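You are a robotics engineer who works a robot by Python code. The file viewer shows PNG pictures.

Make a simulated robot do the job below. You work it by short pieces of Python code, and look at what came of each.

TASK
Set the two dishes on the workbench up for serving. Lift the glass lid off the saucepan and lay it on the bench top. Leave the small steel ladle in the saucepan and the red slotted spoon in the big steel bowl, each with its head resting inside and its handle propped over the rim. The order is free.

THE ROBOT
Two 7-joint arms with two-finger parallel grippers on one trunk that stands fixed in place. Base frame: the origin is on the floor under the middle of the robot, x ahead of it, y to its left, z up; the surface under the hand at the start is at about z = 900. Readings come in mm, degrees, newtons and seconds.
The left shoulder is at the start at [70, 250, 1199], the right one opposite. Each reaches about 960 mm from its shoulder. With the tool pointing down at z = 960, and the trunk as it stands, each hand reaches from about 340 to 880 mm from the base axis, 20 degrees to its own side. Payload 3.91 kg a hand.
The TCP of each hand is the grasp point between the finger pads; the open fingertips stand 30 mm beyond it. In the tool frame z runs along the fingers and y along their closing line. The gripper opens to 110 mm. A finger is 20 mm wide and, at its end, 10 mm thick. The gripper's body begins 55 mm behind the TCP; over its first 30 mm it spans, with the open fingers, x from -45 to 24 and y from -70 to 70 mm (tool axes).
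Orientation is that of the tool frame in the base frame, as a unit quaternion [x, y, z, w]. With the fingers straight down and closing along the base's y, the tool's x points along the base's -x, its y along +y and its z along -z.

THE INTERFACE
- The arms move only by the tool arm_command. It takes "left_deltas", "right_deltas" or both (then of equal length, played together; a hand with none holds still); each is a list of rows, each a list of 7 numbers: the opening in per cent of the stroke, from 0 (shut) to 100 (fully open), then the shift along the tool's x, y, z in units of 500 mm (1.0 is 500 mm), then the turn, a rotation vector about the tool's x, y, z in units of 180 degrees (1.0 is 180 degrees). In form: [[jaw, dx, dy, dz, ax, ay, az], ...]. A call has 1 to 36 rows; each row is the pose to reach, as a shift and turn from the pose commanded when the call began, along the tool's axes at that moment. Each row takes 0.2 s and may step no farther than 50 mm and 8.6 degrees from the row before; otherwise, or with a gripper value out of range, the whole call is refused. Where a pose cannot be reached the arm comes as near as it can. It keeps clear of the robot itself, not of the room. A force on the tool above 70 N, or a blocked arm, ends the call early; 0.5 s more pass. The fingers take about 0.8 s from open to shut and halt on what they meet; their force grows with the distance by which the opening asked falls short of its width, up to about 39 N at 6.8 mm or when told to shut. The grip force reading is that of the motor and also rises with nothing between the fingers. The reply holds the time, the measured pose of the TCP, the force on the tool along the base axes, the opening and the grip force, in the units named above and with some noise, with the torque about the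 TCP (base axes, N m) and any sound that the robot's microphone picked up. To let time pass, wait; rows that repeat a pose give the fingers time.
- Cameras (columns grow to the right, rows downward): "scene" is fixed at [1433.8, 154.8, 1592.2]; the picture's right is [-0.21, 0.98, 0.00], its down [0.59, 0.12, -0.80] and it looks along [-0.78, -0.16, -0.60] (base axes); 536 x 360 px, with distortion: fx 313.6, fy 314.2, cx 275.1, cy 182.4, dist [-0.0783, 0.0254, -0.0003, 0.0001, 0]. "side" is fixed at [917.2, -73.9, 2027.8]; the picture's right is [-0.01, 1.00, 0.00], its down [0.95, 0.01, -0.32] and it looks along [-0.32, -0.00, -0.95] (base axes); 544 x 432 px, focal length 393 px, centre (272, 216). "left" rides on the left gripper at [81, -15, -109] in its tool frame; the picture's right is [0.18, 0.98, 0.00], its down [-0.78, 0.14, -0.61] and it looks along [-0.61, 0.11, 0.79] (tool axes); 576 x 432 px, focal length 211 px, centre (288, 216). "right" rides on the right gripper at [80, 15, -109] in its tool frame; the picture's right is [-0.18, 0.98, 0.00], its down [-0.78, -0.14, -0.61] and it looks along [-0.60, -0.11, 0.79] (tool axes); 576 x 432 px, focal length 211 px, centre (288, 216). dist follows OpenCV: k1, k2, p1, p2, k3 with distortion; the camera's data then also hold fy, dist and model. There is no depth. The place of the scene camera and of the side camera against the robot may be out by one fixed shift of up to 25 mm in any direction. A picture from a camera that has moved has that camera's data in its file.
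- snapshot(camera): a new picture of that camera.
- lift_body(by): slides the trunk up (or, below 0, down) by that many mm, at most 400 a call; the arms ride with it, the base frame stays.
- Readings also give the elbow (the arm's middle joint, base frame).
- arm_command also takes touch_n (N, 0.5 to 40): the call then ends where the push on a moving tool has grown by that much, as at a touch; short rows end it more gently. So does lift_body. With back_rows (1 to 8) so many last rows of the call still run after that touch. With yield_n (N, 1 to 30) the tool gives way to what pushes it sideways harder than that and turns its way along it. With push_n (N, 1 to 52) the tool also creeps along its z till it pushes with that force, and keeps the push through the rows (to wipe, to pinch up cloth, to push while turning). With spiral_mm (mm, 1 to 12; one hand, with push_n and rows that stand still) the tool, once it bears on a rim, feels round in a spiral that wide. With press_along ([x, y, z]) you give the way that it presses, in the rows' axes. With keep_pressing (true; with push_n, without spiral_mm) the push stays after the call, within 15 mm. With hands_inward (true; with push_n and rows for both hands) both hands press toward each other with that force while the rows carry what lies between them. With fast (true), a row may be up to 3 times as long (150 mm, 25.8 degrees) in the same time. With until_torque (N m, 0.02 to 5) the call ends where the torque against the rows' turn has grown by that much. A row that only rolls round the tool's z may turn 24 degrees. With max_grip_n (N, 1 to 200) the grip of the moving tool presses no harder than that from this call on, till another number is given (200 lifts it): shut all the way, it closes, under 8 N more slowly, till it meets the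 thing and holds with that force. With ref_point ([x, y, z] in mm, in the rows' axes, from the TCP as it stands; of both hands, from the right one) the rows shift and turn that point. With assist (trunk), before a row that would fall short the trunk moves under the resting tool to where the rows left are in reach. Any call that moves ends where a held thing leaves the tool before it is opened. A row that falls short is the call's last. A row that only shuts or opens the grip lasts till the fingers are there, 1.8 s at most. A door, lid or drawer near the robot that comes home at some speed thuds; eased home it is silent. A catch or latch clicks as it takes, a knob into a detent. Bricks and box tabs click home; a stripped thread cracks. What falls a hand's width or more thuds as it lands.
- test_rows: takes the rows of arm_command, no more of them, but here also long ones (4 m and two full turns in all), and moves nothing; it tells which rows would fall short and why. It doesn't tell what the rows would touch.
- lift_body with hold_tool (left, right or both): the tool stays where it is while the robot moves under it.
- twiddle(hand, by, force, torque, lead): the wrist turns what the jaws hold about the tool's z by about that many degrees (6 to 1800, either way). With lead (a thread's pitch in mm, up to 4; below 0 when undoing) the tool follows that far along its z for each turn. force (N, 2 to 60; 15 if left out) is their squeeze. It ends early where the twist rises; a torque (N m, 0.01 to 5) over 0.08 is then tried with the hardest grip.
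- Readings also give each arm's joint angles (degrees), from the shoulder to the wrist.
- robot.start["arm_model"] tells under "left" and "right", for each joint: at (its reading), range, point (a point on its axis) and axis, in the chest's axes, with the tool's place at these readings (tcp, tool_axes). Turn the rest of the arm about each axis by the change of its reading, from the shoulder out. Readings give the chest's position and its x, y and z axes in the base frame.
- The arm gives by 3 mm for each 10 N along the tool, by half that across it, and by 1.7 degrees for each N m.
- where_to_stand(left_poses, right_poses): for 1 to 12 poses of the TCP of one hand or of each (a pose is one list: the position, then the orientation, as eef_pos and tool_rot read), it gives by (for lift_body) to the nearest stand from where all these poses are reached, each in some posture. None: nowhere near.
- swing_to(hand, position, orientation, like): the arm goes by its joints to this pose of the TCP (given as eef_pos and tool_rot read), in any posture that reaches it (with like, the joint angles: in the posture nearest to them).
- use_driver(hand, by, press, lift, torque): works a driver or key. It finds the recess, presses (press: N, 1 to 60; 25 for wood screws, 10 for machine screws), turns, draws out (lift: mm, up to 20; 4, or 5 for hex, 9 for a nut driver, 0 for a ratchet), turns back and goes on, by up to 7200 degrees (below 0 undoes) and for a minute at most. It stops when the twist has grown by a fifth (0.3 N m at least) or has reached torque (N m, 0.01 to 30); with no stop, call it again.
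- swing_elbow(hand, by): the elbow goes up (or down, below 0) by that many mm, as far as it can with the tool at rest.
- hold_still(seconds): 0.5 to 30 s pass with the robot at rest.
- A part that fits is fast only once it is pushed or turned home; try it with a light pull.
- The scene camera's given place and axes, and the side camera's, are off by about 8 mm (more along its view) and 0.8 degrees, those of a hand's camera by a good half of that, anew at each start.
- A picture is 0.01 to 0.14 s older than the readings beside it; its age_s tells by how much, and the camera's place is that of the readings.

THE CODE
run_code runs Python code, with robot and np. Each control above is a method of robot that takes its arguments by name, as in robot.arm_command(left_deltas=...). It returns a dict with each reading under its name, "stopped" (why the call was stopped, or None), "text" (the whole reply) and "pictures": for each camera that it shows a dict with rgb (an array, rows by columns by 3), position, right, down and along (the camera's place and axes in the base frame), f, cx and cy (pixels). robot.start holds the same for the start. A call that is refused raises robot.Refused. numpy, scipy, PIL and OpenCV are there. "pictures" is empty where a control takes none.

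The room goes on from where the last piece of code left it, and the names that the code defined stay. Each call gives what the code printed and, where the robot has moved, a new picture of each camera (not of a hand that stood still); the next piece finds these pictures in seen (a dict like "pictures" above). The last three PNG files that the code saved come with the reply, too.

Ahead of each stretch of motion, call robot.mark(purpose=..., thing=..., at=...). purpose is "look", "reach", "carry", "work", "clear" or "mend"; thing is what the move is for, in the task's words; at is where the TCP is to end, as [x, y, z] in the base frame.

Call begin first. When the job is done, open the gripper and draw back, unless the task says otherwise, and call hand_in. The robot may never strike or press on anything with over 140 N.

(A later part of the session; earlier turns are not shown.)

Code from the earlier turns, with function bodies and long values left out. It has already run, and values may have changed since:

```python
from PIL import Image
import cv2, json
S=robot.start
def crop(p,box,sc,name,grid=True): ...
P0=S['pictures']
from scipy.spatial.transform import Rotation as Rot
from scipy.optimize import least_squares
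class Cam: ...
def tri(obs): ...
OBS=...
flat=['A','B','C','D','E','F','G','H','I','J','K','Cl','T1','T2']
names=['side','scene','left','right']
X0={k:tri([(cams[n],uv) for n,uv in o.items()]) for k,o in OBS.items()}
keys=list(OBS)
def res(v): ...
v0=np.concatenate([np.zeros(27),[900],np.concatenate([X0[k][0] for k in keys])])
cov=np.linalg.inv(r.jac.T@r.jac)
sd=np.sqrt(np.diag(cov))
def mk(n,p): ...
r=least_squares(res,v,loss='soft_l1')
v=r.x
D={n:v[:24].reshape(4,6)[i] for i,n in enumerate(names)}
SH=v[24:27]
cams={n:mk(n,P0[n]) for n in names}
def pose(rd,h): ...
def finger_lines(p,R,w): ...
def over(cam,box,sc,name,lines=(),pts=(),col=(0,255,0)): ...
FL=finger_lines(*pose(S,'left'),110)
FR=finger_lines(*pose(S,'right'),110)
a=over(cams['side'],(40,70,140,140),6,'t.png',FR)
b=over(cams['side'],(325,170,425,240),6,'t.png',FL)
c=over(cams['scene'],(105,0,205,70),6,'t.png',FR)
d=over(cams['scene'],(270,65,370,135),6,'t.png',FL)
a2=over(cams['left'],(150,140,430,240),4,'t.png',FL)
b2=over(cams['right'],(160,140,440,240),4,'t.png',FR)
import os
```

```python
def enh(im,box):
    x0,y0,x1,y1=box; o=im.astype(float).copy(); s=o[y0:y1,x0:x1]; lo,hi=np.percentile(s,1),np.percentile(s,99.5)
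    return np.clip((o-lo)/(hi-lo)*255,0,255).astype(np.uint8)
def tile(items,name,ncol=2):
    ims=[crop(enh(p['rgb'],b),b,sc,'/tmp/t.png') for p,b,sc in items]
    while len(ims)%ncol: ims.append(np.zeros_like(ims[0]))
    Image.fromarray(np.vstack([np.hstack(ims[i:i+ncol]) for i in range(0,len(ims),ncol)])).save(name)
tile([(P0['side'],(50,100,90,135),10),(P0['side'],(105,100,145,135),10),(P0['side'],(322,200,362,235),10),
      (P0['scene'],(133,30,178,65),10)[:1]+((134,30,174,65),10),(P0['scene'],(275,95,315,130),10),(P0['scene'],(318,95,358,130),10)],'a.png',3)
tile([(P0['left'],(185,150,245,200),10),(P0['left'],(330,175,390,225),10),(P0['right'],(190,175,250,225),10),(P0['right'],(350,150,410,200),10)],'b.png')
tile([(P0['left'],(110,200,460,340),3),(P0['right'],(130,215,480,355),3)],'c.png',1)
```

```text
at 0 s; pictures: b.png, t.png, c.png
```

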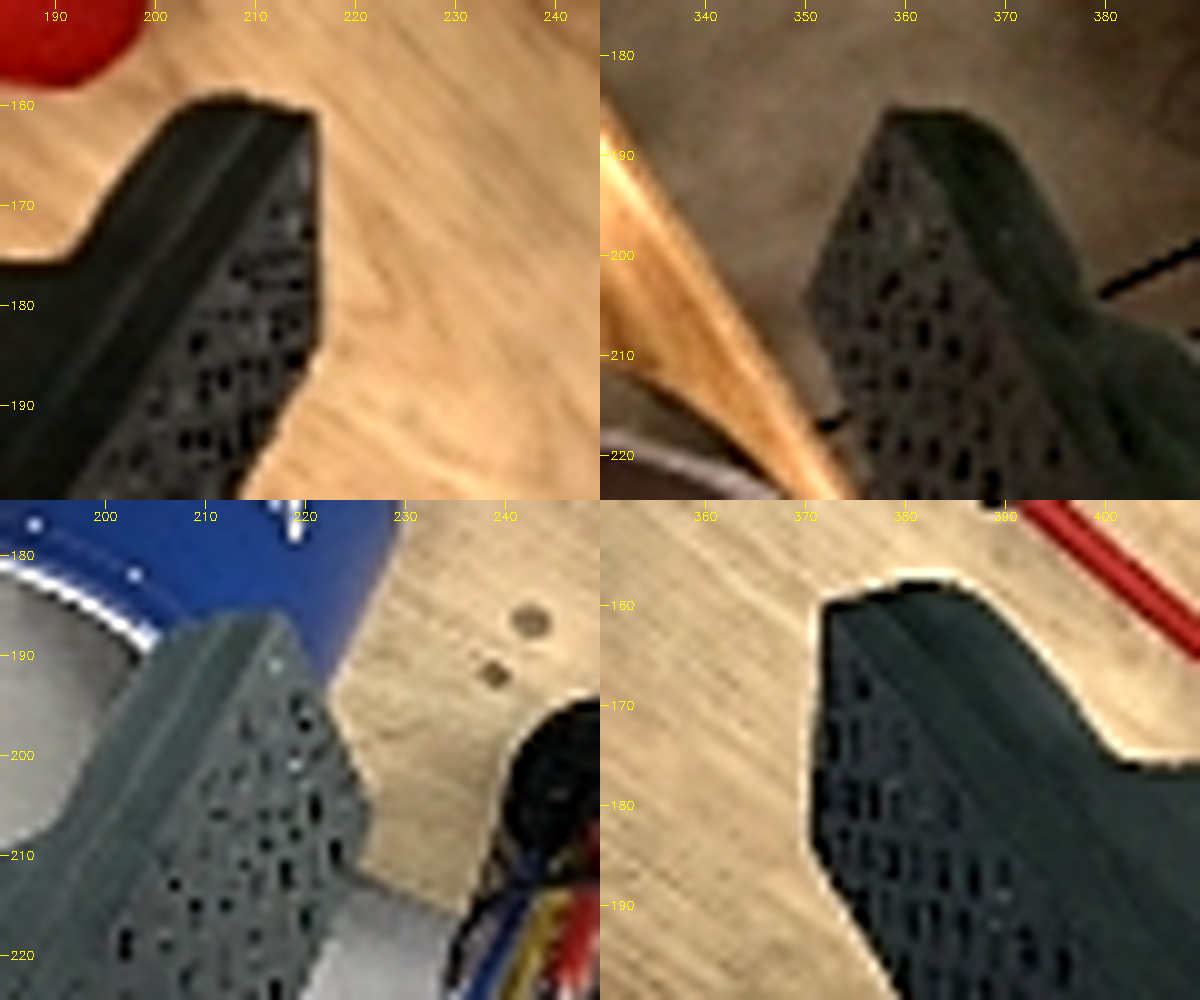

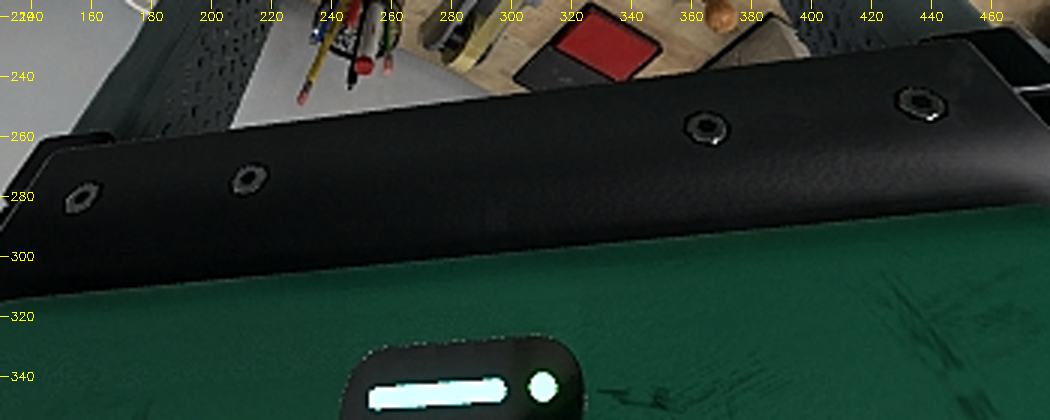

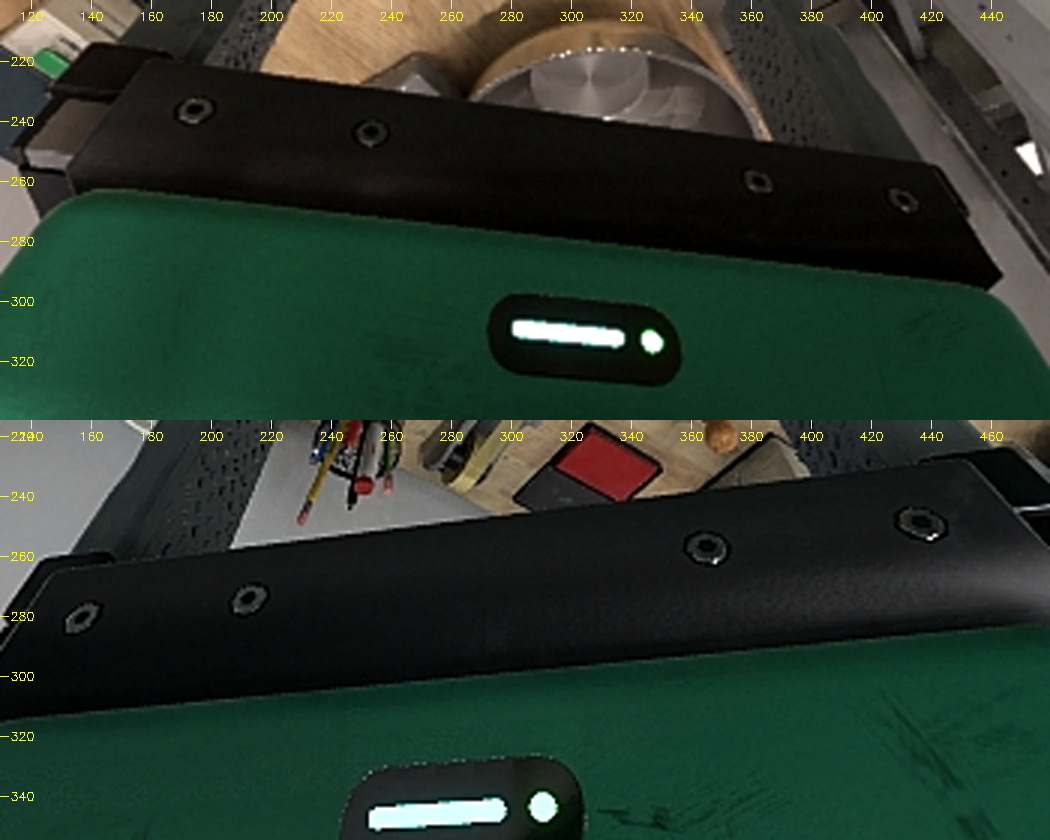

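View /workdir/runs/start0/a.png

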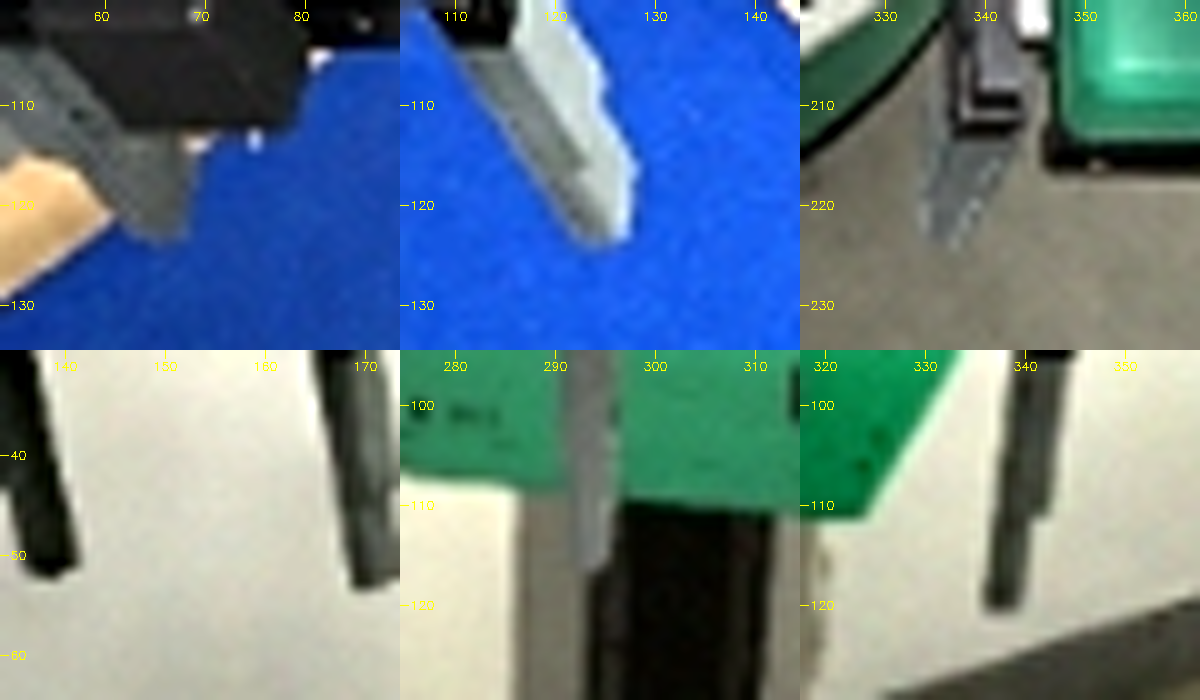

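```python
FT=[('side','right',(-10,-55,30),(68.0,123.5)),('side','right',(-10,60,30),(124.8,123.9)),('side','left',(-10,-60,30),(335.5,223.8)),
('scene','right',(-10,-60,30),(137.3,52.0)),('scene','right',(-10,60,30),(170.2,53.3)),('scene','left',(-10,-60,30),(293.3,116.5)),('scene','left',(-10,60,30),(337.6,120.7)),
('left','left',(10,-55,30),(216,161)),('left','left',(-10,-55,30),(216.5,184.5)),('left','left',(10,55,30),(358.5,185.3)),('left','left',(-10,55,30),(349.7,204.5)),
('right','right',(10,-55,30),(217.5,185.8)),('right','right',(-10,-55,30),(226.8,206)),('right','right',(10,55,30),(371.6,159.8)),('right','right',(-10,55,30),(370.5,184.5))]
SCR=dict(left=[(174.5,236),(233.3,243.6),(362.3,260),(410.7,266.2),(326.6,313.2)],right=[(157.3,280.4),(212.7,274.2),(365.2,257.1),(436.7,248.9),(310.3,343.4)])
VIEWS={n:(n,P0[n]) for n in names}
def ba(verbose=True,ztab=None):
    global D,SH,cams,ZT,PTS
    keys=list(OBS)
    def res(v):
        d=v[:24].reshape(4,6); sh=v[24:27]; zt=v[27]; g=v[28:35]; X=v[35:].reshape(-1,3)
        cs={}
        for vn,(n,p) in VIEWS.items():
            cs[vn]=Cam(p,d[names.index(n)])
            if n in('side','scene'): cs[vn].C=cs[vn].C+sh
        r=[]
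        for cn,h,q,uv in FT:
            p,R=pose(S,h); r+=list((cs[cn].proj(p+R@np.array(q))[0]-uv)/0.7)
        G=np.array([[g[0],-g[2],g[1]],[g[0],-g[3],g[1]],[g[0],g[3],g[1]],[g[0],g[2],g[1]],g[4:7]])
        for h in SCR:
            p,R=pose(S,h); r+=list(((cs[h].proj(p+G@R.T)-np.array(SCR[h]))/1.0).ravel())
        for k,x in zip(keys,X):
            for n,uv in OBS[k].items(): r+=list((cs[n].proj(x)[0]-uv)/(0.35 if len(k)==1 and n in names else 0.6))
            if k in flat: r.append((x[2]-zt)/(0.3 if len(k)==1 else 2))
        for i,n in enumerate(names):
            s=1 if i<2 else 0.55
            r+=list(d[i,:3]/(np.array([4,4,7])*s))+list(d[i,3:]/(0.5*s))
        r+=list(sh/12)
        if ztab is not None: r.append((zt-ztab)/0.5)
        return np.array(r)
    cams={vn:mk(n,p) for vn,(n,p) in VIEWS.items()}
    v0=np.concatenate([np.concatenate([D[n] for n in names]),SH,[897],[24,-60,50,28,30,0,-80]]+[tri([(cams[n],uv) for n,uv in OBS[k].items()])[0] for k in keys])
    r=least_squares(res,v0,loss='soft_l1'); v=r.x
    sd=np.sqrt(np.diag(np.linalg.inv(r.jac.T@r.jac)))
    D={n:v[:24].reshape(4,6)[i] for i,n in enumerate(names)}; SH=v[24:27]; ZT=v[27]
    cams={vn:mk(n,p) for vn,(n,p) in VIEWS.items()}
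    print(v[:24].reshape(4,6),v[24:35],r.cost,'sd zt',sd[27],sd[35:38]); print(r.fun[:50])
    PTS={}
    for k,o in OBS.items():
        t=tri([(cams[n],uv) for n,uv in o.items()]); PTS[k]=t[0]
        if verbose: print(k,*t)
ba()
```

```text
[[ -4.46  -1.37   5.54   0.36  -0.35  -0.03]
 [  2.64   1.69 -10.52   0.07   0.43  -0.21]
 [ -0.83   4.57  -6.45  -0.     0.19  -0.18]
 [ -4.2    2.86   5.49   0.15  -0.59  -0.03]] [  2.69  -3.04 -14.7  898.65  24.37 -62.86  44.89  24.6   26.13   6.33 -86.43] 22.820930069624296 sd zt 1.6093282377815847 [1.28 1.   1.63]
[-0.17 -0.09 -1.05 -0.36  1.34 -0.3  -0.02 -0.58 -0.47 -0.45  0.16  0.    0.    0.12  0.7  -0.89  0.7  -0.69  0.19 -0.8  -0.31  0.87  0.63 -0.61  1.07  1.64
  0.57  0.21 -0.11  1.51 -0.07  0.   -0.13  0.   -0.3   0.28 -0.47  0.32  0.04  0.18 -0.56 -0.11 -0.22 -0.16 -0.11 -0.18 -0.16 -0.   -0.05 -0.13]
A [ 386.61 -223.87  898.27] [-0.15  0.12  0.11 -0.07 -0.11  0.08]
B [ 438.93 -224.85  896.89] [ 0.03 -0.03 -0.02  0.02]
C [ 493.58 -117.34  898.5 ] [-0.1   0.03  0.09 -0.03 -0.07  0.09]
D [624.36  33.18 899.14] [ 0.11 -0.07 -0.02  0.07 -0.07  0.01]
E [ 591.43 -355.11  898.37] [ 0.05 -0.03 -0.04  0.03]
F [ 787.29 -407.95  898.45] [-0.01 -0.01  0.1   0.11 -0.06  0.03]
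G [796.69 186.92 899.38] [-0.2  -0.02 -0.02  0.07  0.2   0.03]
H [ 463.31 -684.91  898.65] [ 0.14  0.05 -0.22  0.15  0.25  0.02]
I [ 683.08 -634.32  898.08] [ 0. -0. -0.  0.]
J [862.4  -53.28 899.73] [-0.09  0.04  0.1  -0.02]
K [ 522.13 -470.43  899.01] [-0.05  0.04  0.1  -0.  ]
Cl [ 494.88 -606.86  901.65] [-0.01  0.    0.01 -0.  ]
T1 [1026.45  460.16  897.71] [-0.16  0.03  0.15 -0.04]
T2 [ -29.45 -596.85  896.49] [-0.1   0.04  0.16 -0.02]
lhole [684.63 -31.37 900.83] [ 0.5   0.29 -0.16 -0.61 -0.31 -0.37 -0.14  0.28]
knob [ 461.9  -360.65 1039.67] [ 0.09  0.18  0.03 -0.1  -0.26 -0.13]
sjoint [ 637.59 -213.23  908.11] [ 0.32  0.15 -0.19 -0.43  0.11 -0.16 -0.19  0.25]
phole [ 636.77 -536.22  993.63] [ 0.59  0.05 -0.24 -0.02 -0.49 -0.23]
bowlc [946.29 218.77 902.39] [-0.07 -0.03 -0.1   0.03  0.17  0.07]
estop [-86.37 209.14 268.17] [ 0.08 -0.02 -0.1   0.02]
at 0 s; pictures: none, as the robot has not moved
```

```python
def cp(pts,x0,y0,sc): return np.array(pts,float)/sc+np.array([x0,y0])-0.5
def circ(c,r,n=(0,0,1),N=90):
    n=np.array(n,float);n/=np.linalg.norm(n); a=np.cross(n,[1,0,0.01]);a/=np.linalg.norm(a);b=np.cross(n,a)
    t=np.linspace(0,2*np.pi,N); return np.array(c)+r*(np.outer(np.cos(t),a)+np.outer(np.sin(t),b))
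def fitcirc(obs,x0):
    def f(v): return np.concatenate([[np.linalg.norm(c.at(uv,v[2])[:2]-v[:2])-v[3] for uv in U] for c,U in obs])
    r=least_squares(f,x0); return r.x,r.fun
pan=fitcirc([(cams['side'],cp([(440,114),(279,265),(593,250),(420,404),(330,160),(550,345),(545,152)],90,130,5)),
 (cams['right'],cp([(490,113),(199,440),(692,340),(410,686),(280,215),(600,595),(630,188),(240,595)],250,0,5)),
 (cams['scene'],cp([(364,245),(648,215),(490,306),(590,170),(405,193)],110,100,6))],[460,-360,1000,85]); print(pan)
bowl=fitcirc([(cams['side'],cp([(530,195),(284,450),(848,530),(600,793),(350,280),(760,305),(770,720),(375,690)],290,270,5)),
 (cams['scene'],cp([(480,123),(236,305),(808,380),(560,567),(300,180),(700,192),(745,505),(320,485)],240,190,5))],[946,218,1020,140]); print(bowl)
bb=fitcirc([(cams['side'],cp([(490,364),(388,465),(604,485),(505,594)],290,270,5)),
 (cams['scene'],cp([(475,380),(374,465),(594,485)],240,190,5))],[946,218,902,60]); print(bb)
def ortho(cam,z,box,s,name,lines=()):
    x0,x1,y0,y1=box
    xs=np.arange(x0,x1,1/s); ys=np.arange(y0,y1,1/s); Y,X=np.meshgrid(ys,xs)
    Pp=np.stack([X.ravel(),Y.ravel(),np.full(X.size,z)],1)
    uv=cam.proj(Pp).astype(np.float32); uv[((Pp-cam.C)@cam.R[:,2])<1]=-10
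    im=cv2.remap(cam.p['rgb'],uv[:,0].reshape(X.shape),uv[:,1].reshape(X.shape),cv2.INTER_CUBIC)
    st=100 if s<2 else 20
    for x in range((x0//st+1)*st,x1,st):
        cv2.putText(im,str(x),(0,int((x-x0)*s)+4),0,0.4,(255,255,0),1)
        for y in range((y0//st+1)*st,y1,st): cv2.drawMarker(im,(int((y-y0)*s),int((x-x0)*s)),(255,255,0),cv2.MARKER_CROSS,5,1)
    for y in range((y0//st+1)*st,y1,st): cv2.putText(im,str(y),(int((y-y0)*s)-15,12),0,0.4,(255,255,0),1)
    for L in lines:
        L=np.array(L); q=np.stack([(L[:,1]-y0)*s,(L[:,0]-x0)*s],1); cv2.polylines(im,[np.round(q*16).astype(np.int32)],False,(0,255,0),1,cv2.LINE_AA,4)
    Image.fromarray(im).save(name); return im
ortho(cams['side'],899,(100,1150,-900,450),0.95,'a.png',[circ(pan[0][:3],pan[0][3]),circ(bowl[0][:3],bowl[0][3])]);
```

```text
(array([ 462.94, -360.49,  994.4 ,   90.02]), array([-0.78, -3.27,  0.15, -0.6 , -2.38, -1.72, -2.44,  0.51, -0.13, -0.28, -0.8 ,  0.8 , -0.78, -1.15,  0.46, -0.34,  1.23,  4.5 ,  3.16,  3.87]))
(array([ 944.9 ,  218.65, 1023.53,  130.37]), array([ 0.33, -0.07,  0.85, -0.23, -0.58, -0.66, -0.46, -0.62, -0.33, -0.32, -0.14, -0.4 , -1.09,  2.16, -1.95,  3.51]))
(array([946.75, 218.47, 907.82,  55.93]), array([ 0.43, -0.21,  0.65,  0.21, -0.15, -0.02, -0.91]))
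at 0 s; pictures: a.png
```

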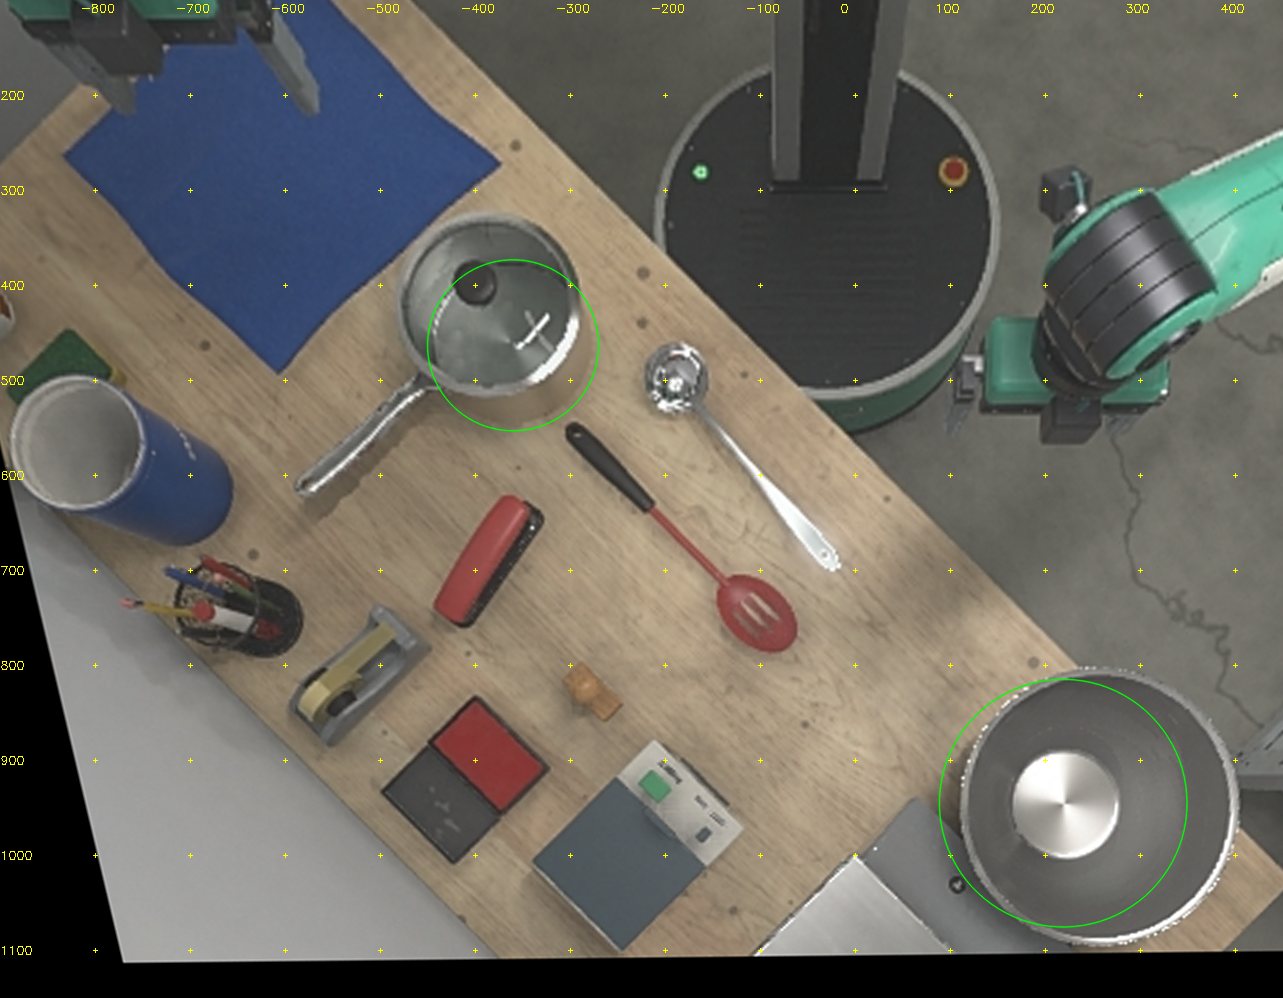

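```python
def strip(cam,o,ang,z,ur,vr,s,label=''):
    u=np.array([np.cos(ang),np.sin(ang),0]); w=np.array([-u[1],u[0],0])
    us=np.arange(ur[0],ur[1],1/s); vs=np.arange(vr[1],vr[0],-1/s); U,V=np.meshgrid(us,vs)
    Pp=np.array([o[0],o[1],z])+np.outer(U.ravel(),u)+np.outer(V.ravel(),w)
    uv=cam.proj(Pp).astype(np.float32)
    im=cv2.remap(cam.p['rgb'],uv[:,0].reshape(U.shape),uv[:,1].reshape(U.shape),cv2.INTER_CUBIC)
    for x in range((ur[0]//20+1)*20,ur[1],20):
        X=int((x-ur[0])*s); cv2.putText(im,str(x),(X-10,10),0,0.35,(255,255,0),1); cv2.drawMarker(im,(X,int(vr[1]*s)),(0,255,0),cv2.MARKER_CROSS,5,1)
    c=cam.C-np.array([o[0],o[1],z]); cv2.putText(im,'%s cam u%.0f v%.0f h%.0f'%(label,c@u,c@w,c[2]),(3,im.shape[0]-5),0,0.45,(255,255,255),1)
    return im
lo=PTS['lhole'][:2]; la=np.arctan2(-31.4+183,684.6-505); print(np.degrees(la))
Image.fromarray(np.vstack([strip(cams[n],lo,la,899,(-290,30),(-40,40),3.5,n) for n in names])).save('a.png')
so=PTS['sjoint'][:2]; sa=np.radians(44)
Image.fromarray(np.vstack([strip(cams[n],so,sa,899,(-135,225),(-45,45),3.2,n) for n in names])).save('b.png')
```

```text
40.16764463502545
at 0 s; pictures: a.png, b.png
```

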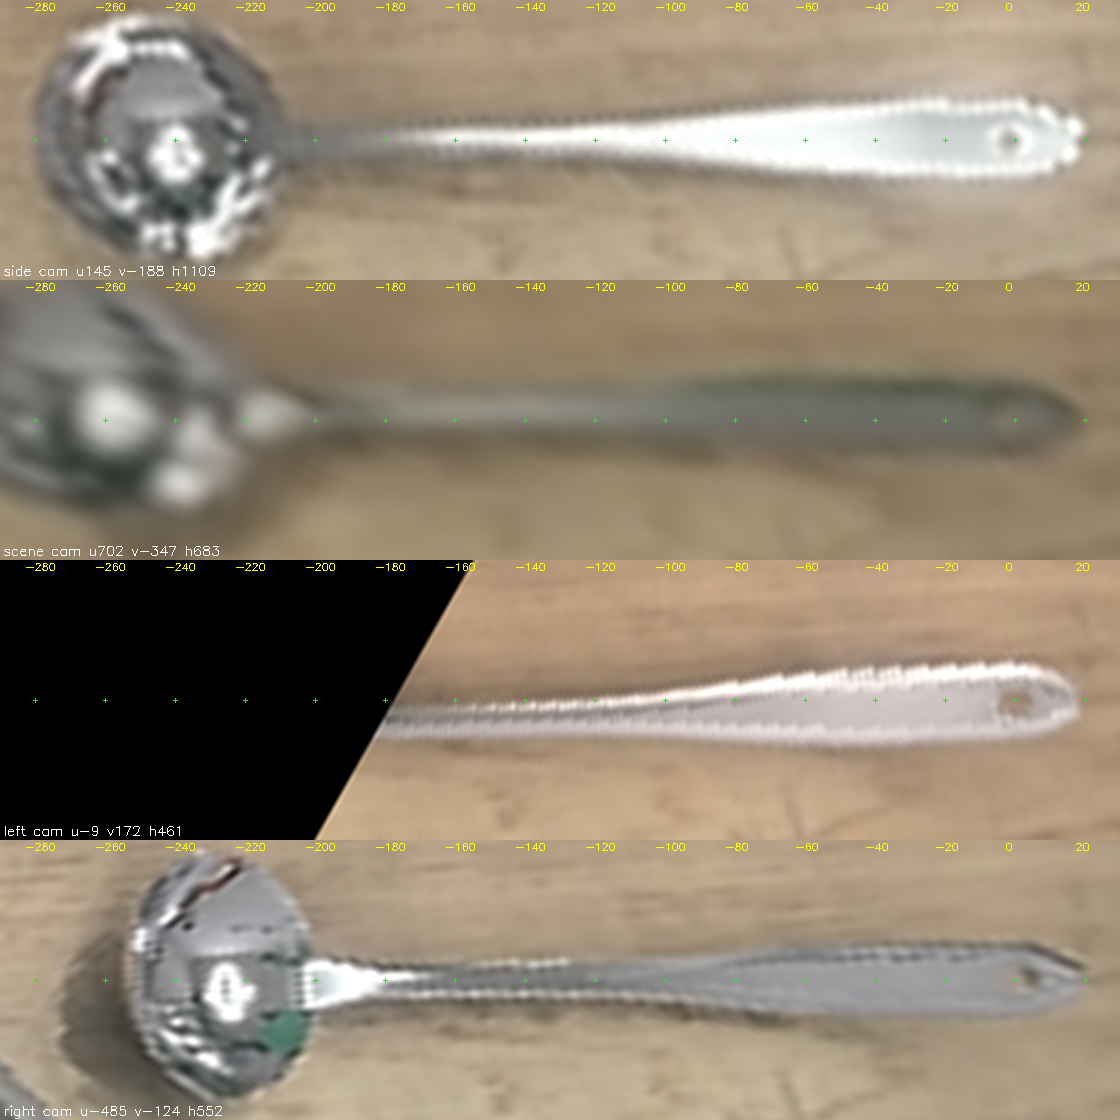

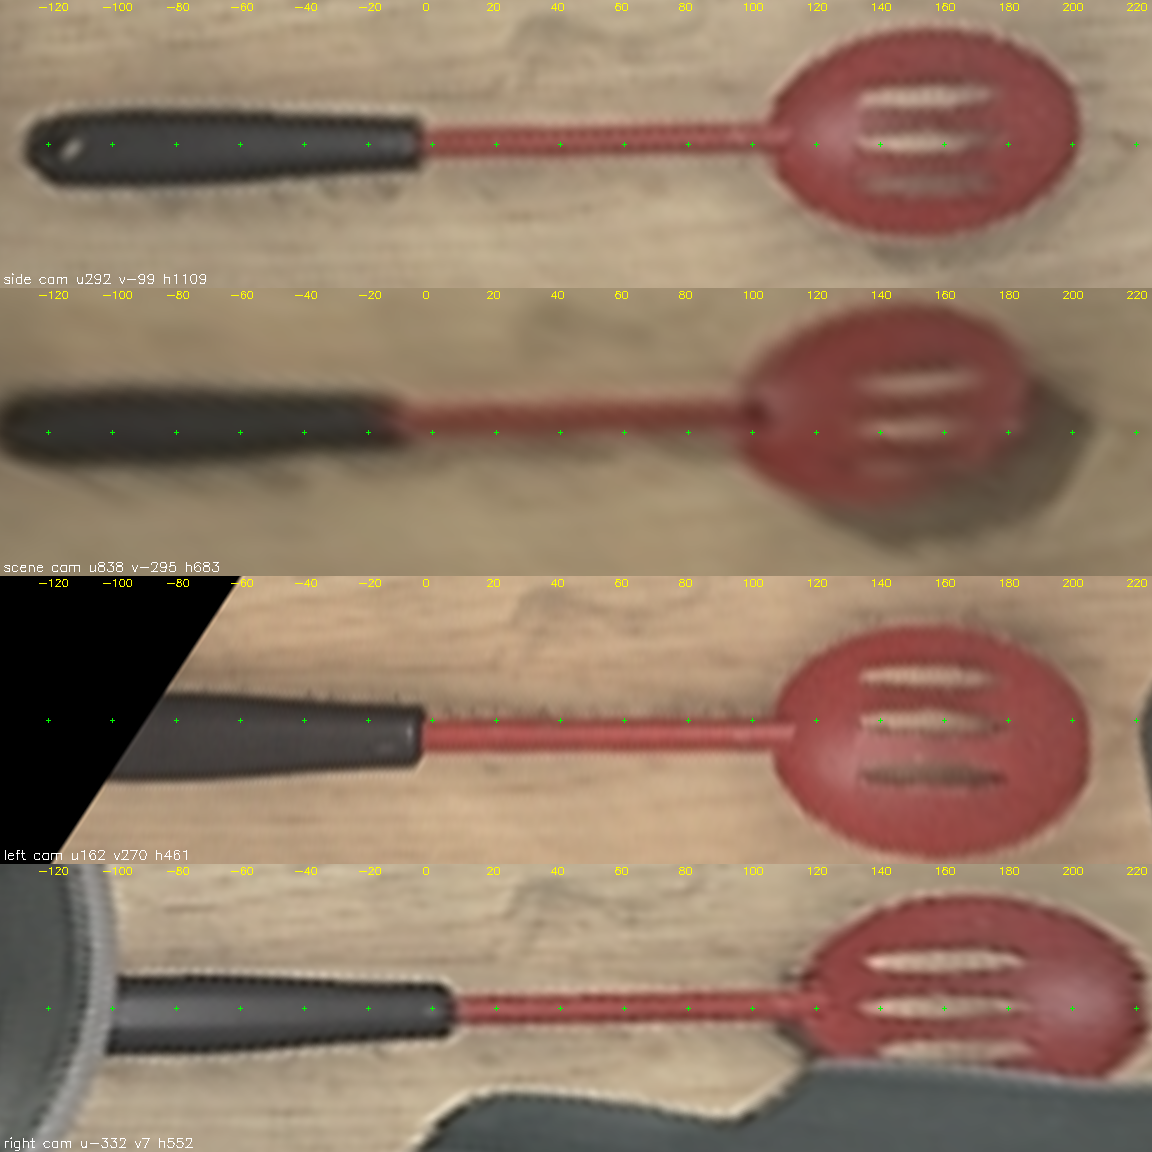

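```python
AM=S['arm_model']; CH=np.array(S['chest position']); CR=np.array(S['chest axes']).T
def fk(h,q):
    m=AM[h]; R=np.eye(3); t=np.zeros(3); pts=[]
    for i in range(7):
        p=np.array(m['point'][i]); a=np.array(m['axis'][i]); a=a/np.linalg.norm(a)
        pts.append(CH+CR@(R@p+t))
        Ri=Rot.from_rotvec(a*np.radians(q[i]-m['at'][i])).as_matrix()
        t=t+R@(p-Ri@p); R=R@Ri
    return CH+CR@(R@np.array(m['tcp'])+t), CR@R@np.array(m['tool_axes']).T, np.array(pts)
for e in (2,5,10,15,20,30,40,50,74.7):
    q=list(AM['left']['at']); q[3]=e; _,_,pp=fk('left',q); print(e,np.linalg.norm(pp[5]-pp[1]))
def toolR(az,tilt=0):
    # tool x points to azimuth az; tilt>0: fingers point forward along az (body leans back)
    a=np.radians(az); u=np.array([np.cos(a),np.sin(a),0]); t=np.radians(tilt)
    z=np.array([0,0,-1.])*np.cos(t)+u*np.sin(t); x=u*np.cos(t)+np.array([0,0,1.])*np.sin(t)
    return np.array([x,np.cross(z,x),z]).T
def P7(p,R): return [float(a) for a in list(p)+list(Rot.from_matrix(R).as_quat())]
for x in (800,815,825,835,845):
    print(x,robot.where_to_stand(left_poses=[P7((x,220,1057),toolR(0,0))])['text'])
bc=np.array([945.5,218.6])
def prof(t): return 56+(127-56)*np.sqrt(1-(1-t)**2)
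L=[circ((*bc,900+123.5*t),prof(t)) for t in (0,0.05,0.15,0.3,0.5,0.75,1)]
a=over(cams['right'],(476,185,576,285),6,'a.png',L); b=crop(P0['right'],(476,185,576,285),6,'a.png')
Image.fromarray(np.hstack([a,b])).save('a.png')
a=over(cams['scene'],(280,250,410,320),8,'b.png',L); b=crop(enh(P0['scene']['rgb'],(280,290,320,320)),(280,250,410,320),8,'b.png')
Image.fromarray(np.vstack([a,b])).save('b.png')
a=over(cams['left'],(250,195,380,255),8,'c.png',L); b=crop(P0['left'],(250,195,380,255),8,'c.png')
Image.fromarray(np.vstack([a,b])).save('c.png')
```

```text
2 770.6314572730292
5 771.0604384148746
10 770.6028517054209
15 768.6805701247566
20 765.2972672109233
30 754.1762511927991
40 737.3248327063104
50 714.8719131786428
74.7 636.6032735554238
800 by: 0.0
815 by: None
825 by: None
835 by: None
845 by: None
at 0 s; pictures: scene, side, a.png, b.png, c.png
```

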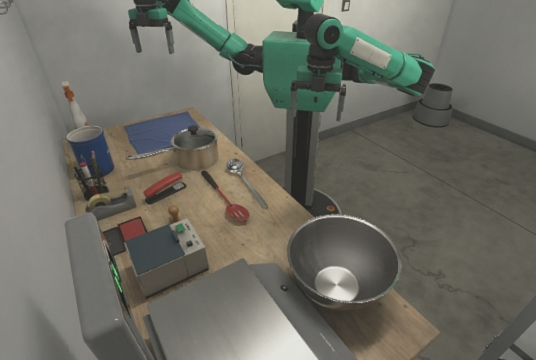

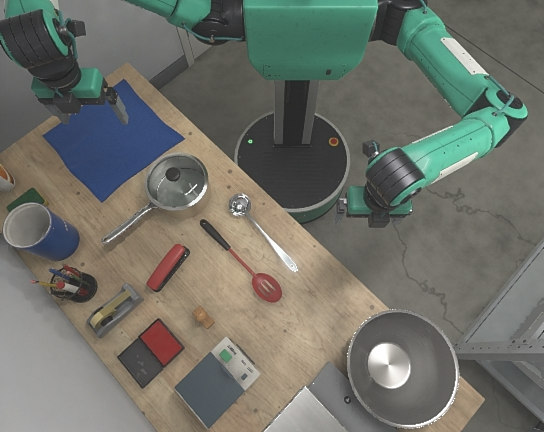

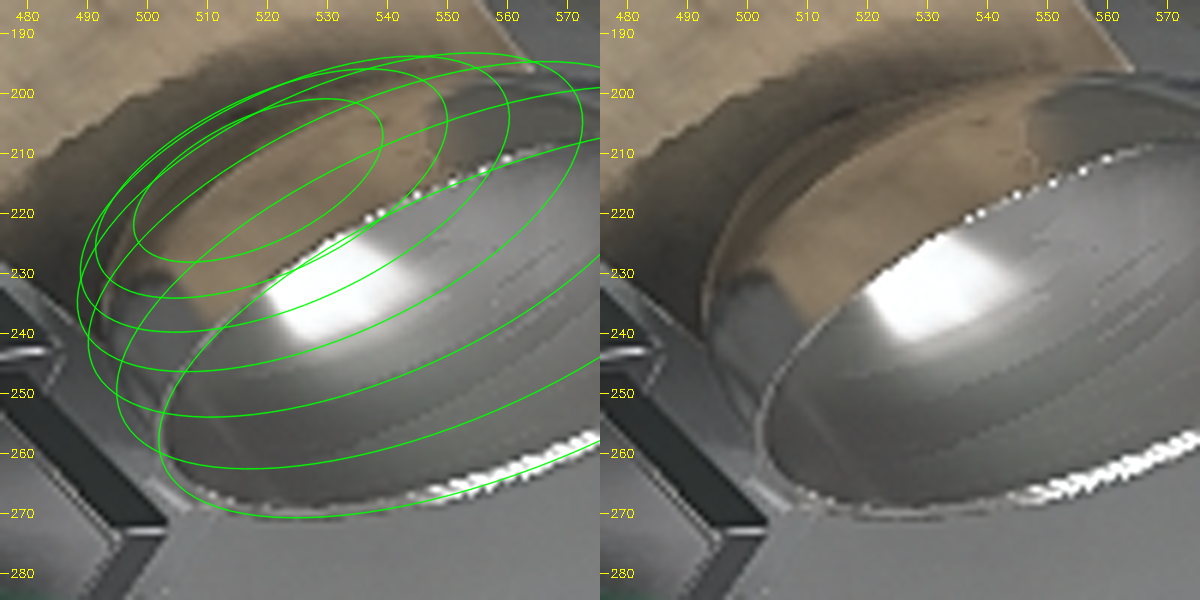

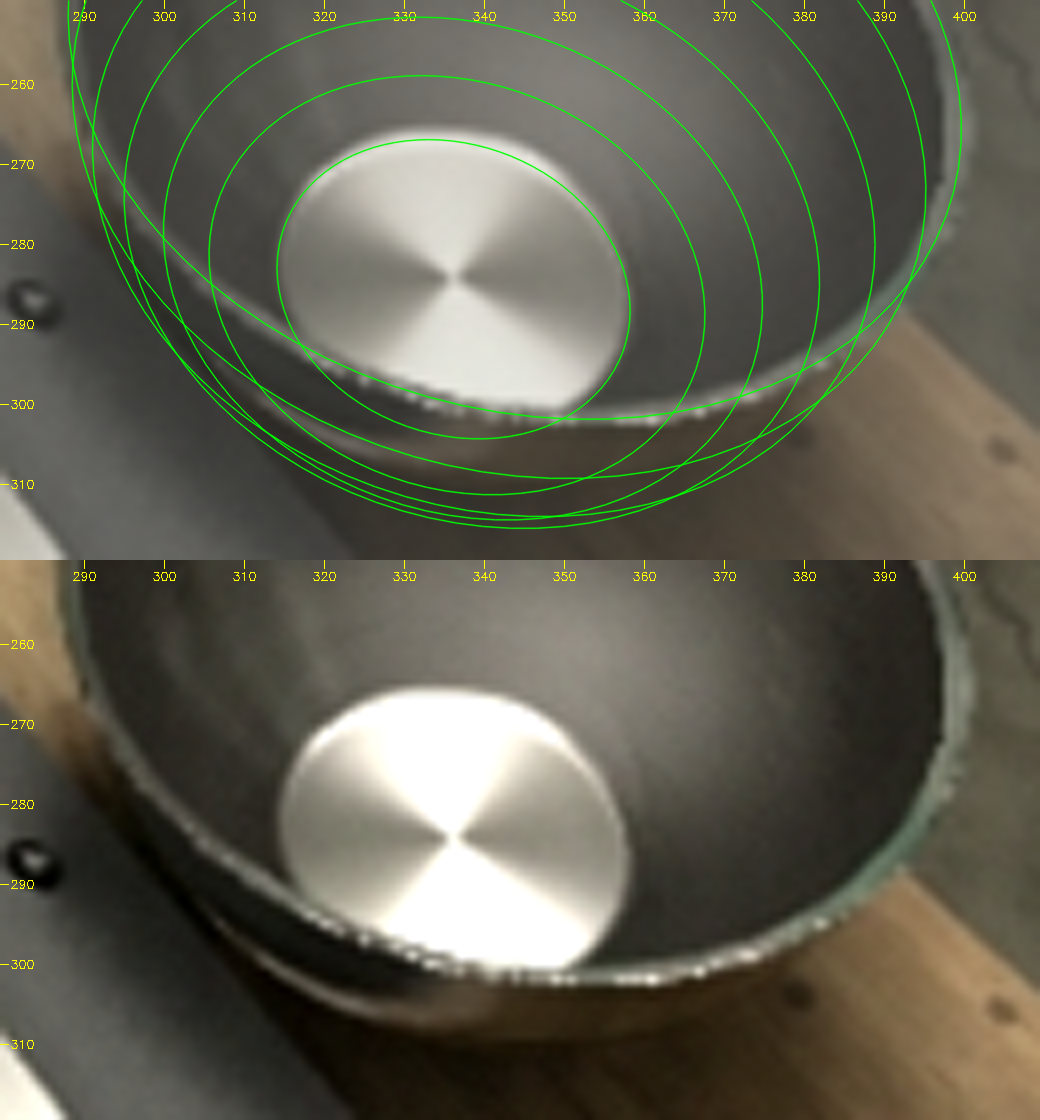

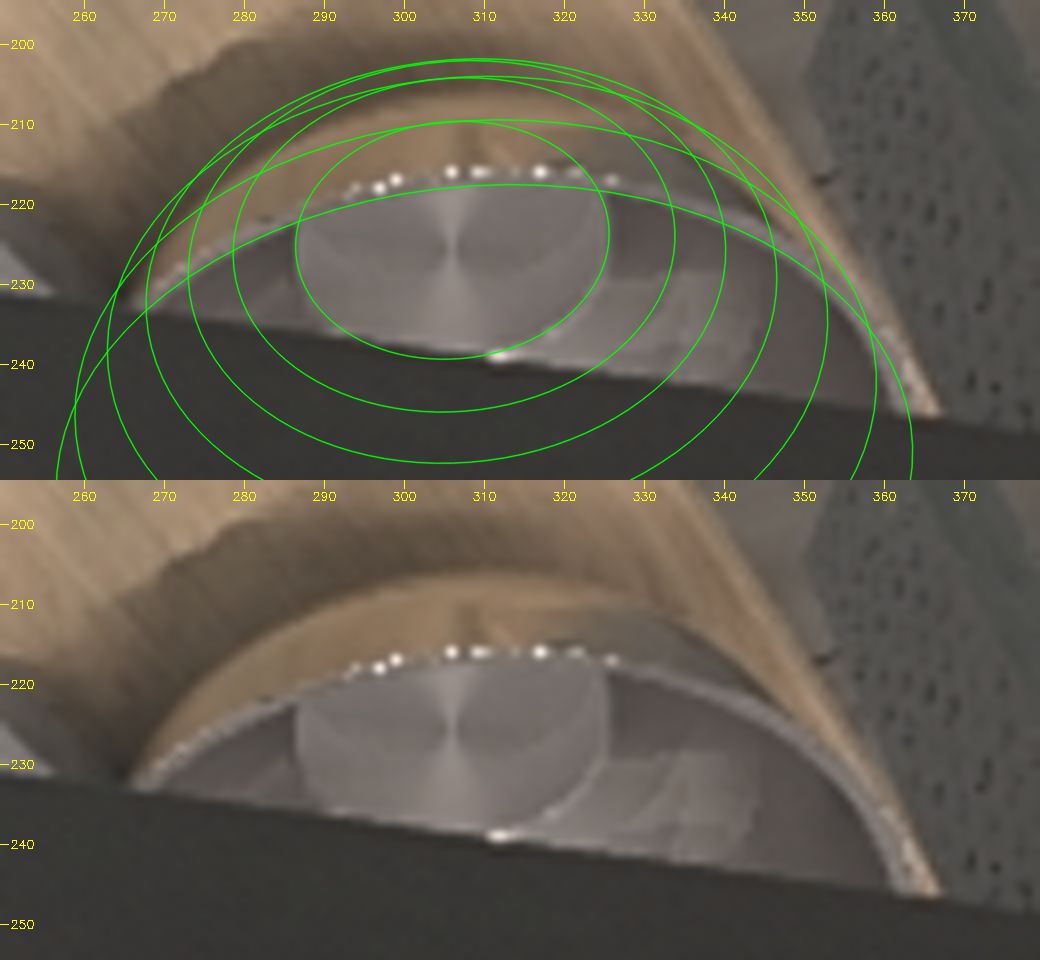

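```python
CMD={h:pose(S,h) for h in('left','right')}
def rows_from(h,poses,base=None):
    p0,R0=base if base is not None else CMD[h]; out=[]; prev=np.zeros(3)
    for p,R,j in poses:
        rv=Rot.from_matrix(R0.T@R).as_rotvec(); n=np.linalg.norm(rv)
        if n>1e-6:
            alt=rv*(1-2*np.pi/n)
            if np.linalg.norm(alt-prev)<np.linalg.norm(rv-prev): rv=alt
        prev=rv
        out.append([float(j)]+[float(a) for a in R0.T@(np.array(p)-p0)/500]+[float(a) for a in rv/np.pi])
    return out
base=[((640,50,1200),toolR(240),50),((620,-50,1150),toolR(300),50),((610,-150,1100),toolR(0,10),50),((600,-240,1030),toolR(45,25),50),((605,-245,932),toolR(45,25),50),((620,-220,1100),toolR(45,25),50),((730,150,1130),toolR(10,15),50)]
for x in (800,810,820,830,840):
    t=robot.test_rows(left_deltas=rows_from('left',base+[((x,220,1057),toolR(0,0),50)])); print(x,t['text'])
```

```text
800 left hand would fall short: row 4, 5, 6 (row 4: joint 2 at its end (1 is at the shoulder); short by 12.0 mm and 5.0 degrees; another posture of the arm reaches the last pose; with assist the robot looks for a place from which the rows are in reach)
810 left hand would fall short: row 4, 5, 6 (row 4: joint 2 at its end (1 is at the shoulder); short by 12.0 mm and 5.0 degrees; another posture of the arm reaches the last pose; with assist the robot looks for a place from which the rows are in reach)
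820 left hand would fall short: row 4, 5, 6 (row 4: joint 2 at its end (1 is at the shoulder); short by 12.0 mm and 5.0 degrees; another posture of the arm reaches the last pose; with assist the robot looks for a place from which the rows are in reach)
830 left hand would fall short: row 4, 5, 6 (row 4: joint 2 at its end (1 is at the shoulder); short by 12.0 mm and 5.0 degrees; another posture of the arm reaches the last pose; with assist the robot looks for a place from which the rows are in reach)
840 left hand would fall short: row 4, 5, 6 (row 4: joint 2 at its end (1 is at the shoulder); short by 12.0 mm and 5.0 degrees; another posture of the arm reaches the last pose; with assist the robot looks for a place from which the rows are in reach)
at 0 s; pictures: scene, side
```

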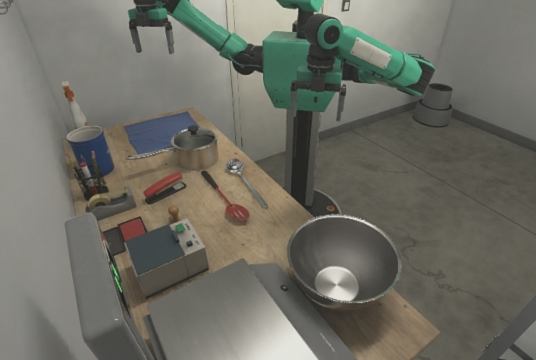

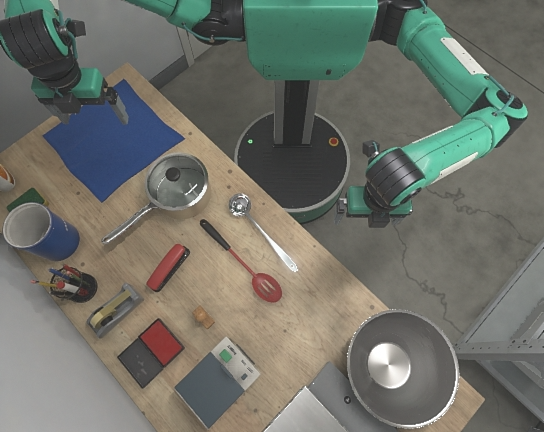

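```python
LAST=dict(S)
def upd(r):
    for k,v_ in r.items():
        if k!='pictures': LAST[k]=v_
    for h in('left','right'): CMD[h]=pose(LAST,h)
    return r
def bez(Pc,t):
    Pc=[np.array(p,float) for p in Pc]
    while len(Pc)>1: Pc=[(1-t)*a+t*b for a,b in zip(Pc[:-1],Pc[1:])]
    return Pc[0]
def path(p0,R0,j0,ctrl,R1,j1,n=None,vmax=42,wmax=8.0,rspan=(0,1),jspan=(0,1),ease=(2.5,2.5)):
    rv=Rot.from_matrix(R0.T@R1).as_rotvec(); T=np.linspace(0,1,401)
    Pp=np.array([bez([p0]+list(ctrl),t) for t in T])
    fr=np.clip((T-rspan[0])/(rspan[1]-rspan[0]),0,1)
    if rspan!=(0,1): fr=fr*fr*(3-2*fr)
    c=np.concatenate([[0],np.cumsum(np.maximum(np.linalg.norm(np.diff(Pp,axis=0),axis=1)/vmax,np.diff(fr)*np.degrees(np.linalg.norm(rv))/wmax)+1e-9)])
    def prof(n):
        k=np.arange(n)+0.5; return np.minimum(1,np.minimum((k+0.2)/max(ease[0],1e-3),(n-k+0.2)/max(ease[1],1e-3)))
    if n is None:
        n=1
        while prof(n).sum()<c[-1]: n+=1
    w=np.cumsum(prof(n)); ts=np.interp(w/w[-1]*c[-1],c,T)
    return [(bez([p0]+list(ctrl),t),R0@Rot.from_rotvec(rv*np.interp(t,T,fr)).as_matrix(),j0+(j1-j0)*np.clip((t-jspan[0])/(jspan[1]-jspan[0]),0,1)) for t in ts]
def go(left=None,right=None,**kw):
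    a={}
    if left is not None: a['left_deltas']=rows_from('left',left)
    if right is not None: a['right_deltas']=rows_from('right',right)
    r=upd(robot.arm_command(**a,**kw)); print(r['text']); return r
def objR(az,pitch):  # x toward head, head down by pitch
    return (Rot.from_euler('z',az,degrees=True)*Rot.from_euler('y',pitch,degrees=True)).as_matrix()
# spoon frame: origin on the axis at the joint of handle and shaft
sp0=np.array([637.6,-213.2,907.5]); sR0=objR(44.9,0)
gR=(np.array([-14,0,23.5]),toolR(0,0))
RL=toolR(180,-35); gL=(np.array([-88,0,0])-16*RL[:,2],RL)
def app(o,g): return o[0]+o[1]@g[0], o[1]@g[1]
HO=(np.array([680,-50,1070.]),objR(-30,0))
pk=app((sp0,sR0),gR); ho=app(HO,gR); hl=app(HO,gL)
print(pk[0],ho[0],hl[0])
print(robot.test_rows(right_deltas=rows_from('right',[(pk[0]+[0,0,70],pk[1],45),(*pk,45),(pk[0]+[0,0,70],pk[1],45),(*ho,45),(ho[0]+[0,0,60],ho[1],45),((462,-360,1130),toolR(0),60),((462,-360,1045),toolR(0),60),((700,-205,1080),toolR(20),60),((700,-205,955),toolR(20),60),((581,-119,1000),toolR(40),60),((581,-119,930),toolR(40),60),((500,-330,1130),toolR(40,32),60),((485,-340,1000),toolR(40,32),60)]))['text'])
for az in (10,20,30):
    Rb=objR(az,26); d=np.array([np.cos(np.radians(az)),np.sin(np.radians(az)),0]); ob=np.array([*bc,1023.5])-128*d-Rb@np.array([-32,0,-6.5])
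    bl=app((ob,Rb),gL); print(bl[0])
    print(robot.test_rows(left_deltas=rows_from('left',[(hl[0]-70*hl[1][:,2],hl[1],50),(*hl,50),(bl[0]+[-30,-30,90],bl[1],50),(*bl,50)]))['text'])
```

```text
[ 627.68 -223.08  931.  ] [ 667.88  -43.   1093.5 ] [ 595.84   -1.41 1083.11]
right hand would fall short: row 2, 4, 5, 6, 8, 9, 10, 11, 12 (row 2: joint 1, 2 at its end (1 is at the shoulder); short by 36.0 mm and 0.0 degrees; another posture of the arm reaches the last pose; with assist the robot looks for a place from which the rows are in reach)
[ 770.22  187.69 1069.69]
every row is in reach
[ 778.25  157.73 1069.69]
every row is in reach
[ 791.36  129.61 1069.69]
every row is in reach
at 0 s; pictures: scene, side
```

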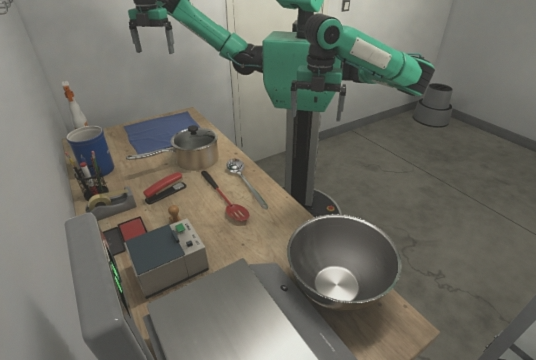

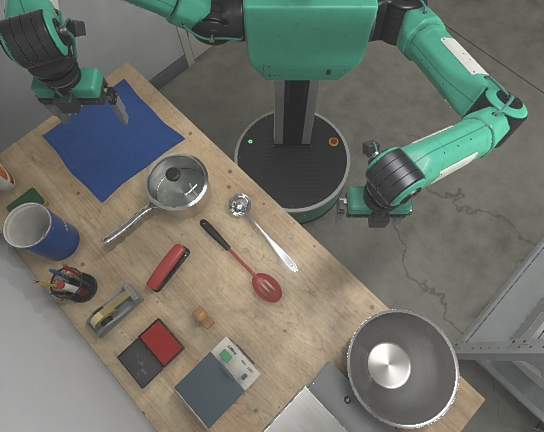

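```python
def ik(h,p,R,q0,elz=None,w=0.02):
    lim=np.array(AM[h]['range']); q0=np.clip(np.array(q0,float),lim[:,0]+0.1,lim[:,1]-0.1)
    def f(q):
        a,B,pp=fk(h,q); r=list(a-p)+list(np.degrees(Rot.from_matrix(R.T@B).as_rotvec())*3)+list((q-q0)*w)
        if elz is not None: r.append((pp[3][2]-elz)*0.1)
        return r
    r=least_squares(f,q0,bounds=(lim[:,0],lim[:,1])); return r.x,np.linalg.norm(r.fun[:6])
qs=np.array(S['right_joint angles'])
pre=pk[0]+[0,0,110]
for elz in (1200,1260,1320):
    for seed in ([100,40,-60,80,-70,100,-10],[100,40,60,80,-70,100,-10],[100,40,60,80,70,100,-10]):
        q,e=ik('right',pre,pk[1],seed,elz); print(elz,q,round(e,2),fk('right',q)[2][3])
q1,_=ik('right',pre,pk[1],[100,40,-60,80,-70,100,-10],1300)
for t in np.linspace(0,1,11):
    a,B,pp=fk('right',qs+(q1-qs)*t); print(a,B[:,2],pp[3],pp[5])
```

```text
1200 [ 89.55  41.54 -84.9   93.23 -90.06  94.82   6.78] 0.01 [ 383.46 -499.89 1199.88]
1200 [ 89.27  41.52 -84.5   93.23 -90.26  95.05   6.78] 0.01 [ 383.53 -499.8  1198.5 ]
1200 [126.07 -23.   147.    86.02  51.26  67.92 -79.99] 38.34 [ 381.67 -103.25 1406.44]
1260 [ 101.55   40.98 -102.09   93.23  -81.54   85.12    6.07] 0.01 [ 380.09 -497.14 1259.49]
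1260 [ 101.28   41.03 -101.7    93.23  -81.74   85.35    6.1 ] 0.01 [ 380.17 -497.35 1258.12]
1260 [126.14 -23.   147.    86.13  51.35  67.87 -80.1 ] 38.32 [ 381.41 -103.25 1406.84]
1320 [ 112.92   37.68 -118.94   93.23  -72.28   75.28    3.75] 0.01 [ 376.04 -480.22 1319.12]
1320 [ 112.68   37.78 -118.57   93.23  -72.5    75.5     3.83] 0.01 [ 376.13 -480.77 1317.8 ]
1320 [126.22 -23.   147.    86.24  51.43  67.81 -80.21] 38.31 [ 381.14 -103.25 1407.24]
[ 465.41 -447.5  1348.69] [ 0. -0. -1.] [ 125.62 -562.57 1444.31] [ 464.94 -447.38 1538.6 ]
[ 442.31 -526.74 1312.03] [ 0.06  0.11 -0.99] [  79.53 -599.22 1395.68] [ 431.29 -548.23 1500.39]
[ 430.57 -575.16 1252.8 ] [ 0.1   0.24 -0.97] [  55.71 -626.51 1335.12] [ 412.08 -620.07 1436.39]
[ 437.86 -587.89 1183.33] [ 0.11  0.36 -0.93] [  56.86 -643.49 1271.67] [ 416.64 -655.52 1359.51]
[ 463.94 -565.46 1117.85] [ 0.1   0.46 -0.88] [  82.2  -649.69 1214.75] [ 445.84 -652.11 1285.87]
[ 501.67 -513.77 1067.29] [ 0.05  0.52 -0.85] [ 127.5  -645.1  1172.84] [ 492.29 -612.61 1229.17]
[ 540.93 -443.06 1036.13] [-0.01  0.53 -0.84] [ 185.82 -630.17 1152.2 ] [ 543.59 -544.56 1196.61]
[ 573.42 -366.29 1022.36] [-0.07  0.49 -0.87] [ 248.53 -605.74 1156.11] [ 587.34 -459.04 1187.48]
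[ 596.19 -296.88 1020.55] [-0.1   0.38 -0.92] [ 306.58 -572.95 1184.49] [ 615.68 -368.89 1195.19]
[ 612.22 -246.51 1026.47] [-0.08  0.21 -0.97] [ 351.71 -533.1  1234.13] [ 627.54 -286.73 1211.43]
[ 627.68 -223.08 1041.  ] [-0. -0. -1.] [ 377.47 -487.56 1299.25] [ 627.7  -222.96 1230.91]
at 0 s; pictures: none, as the robot has not moved
```

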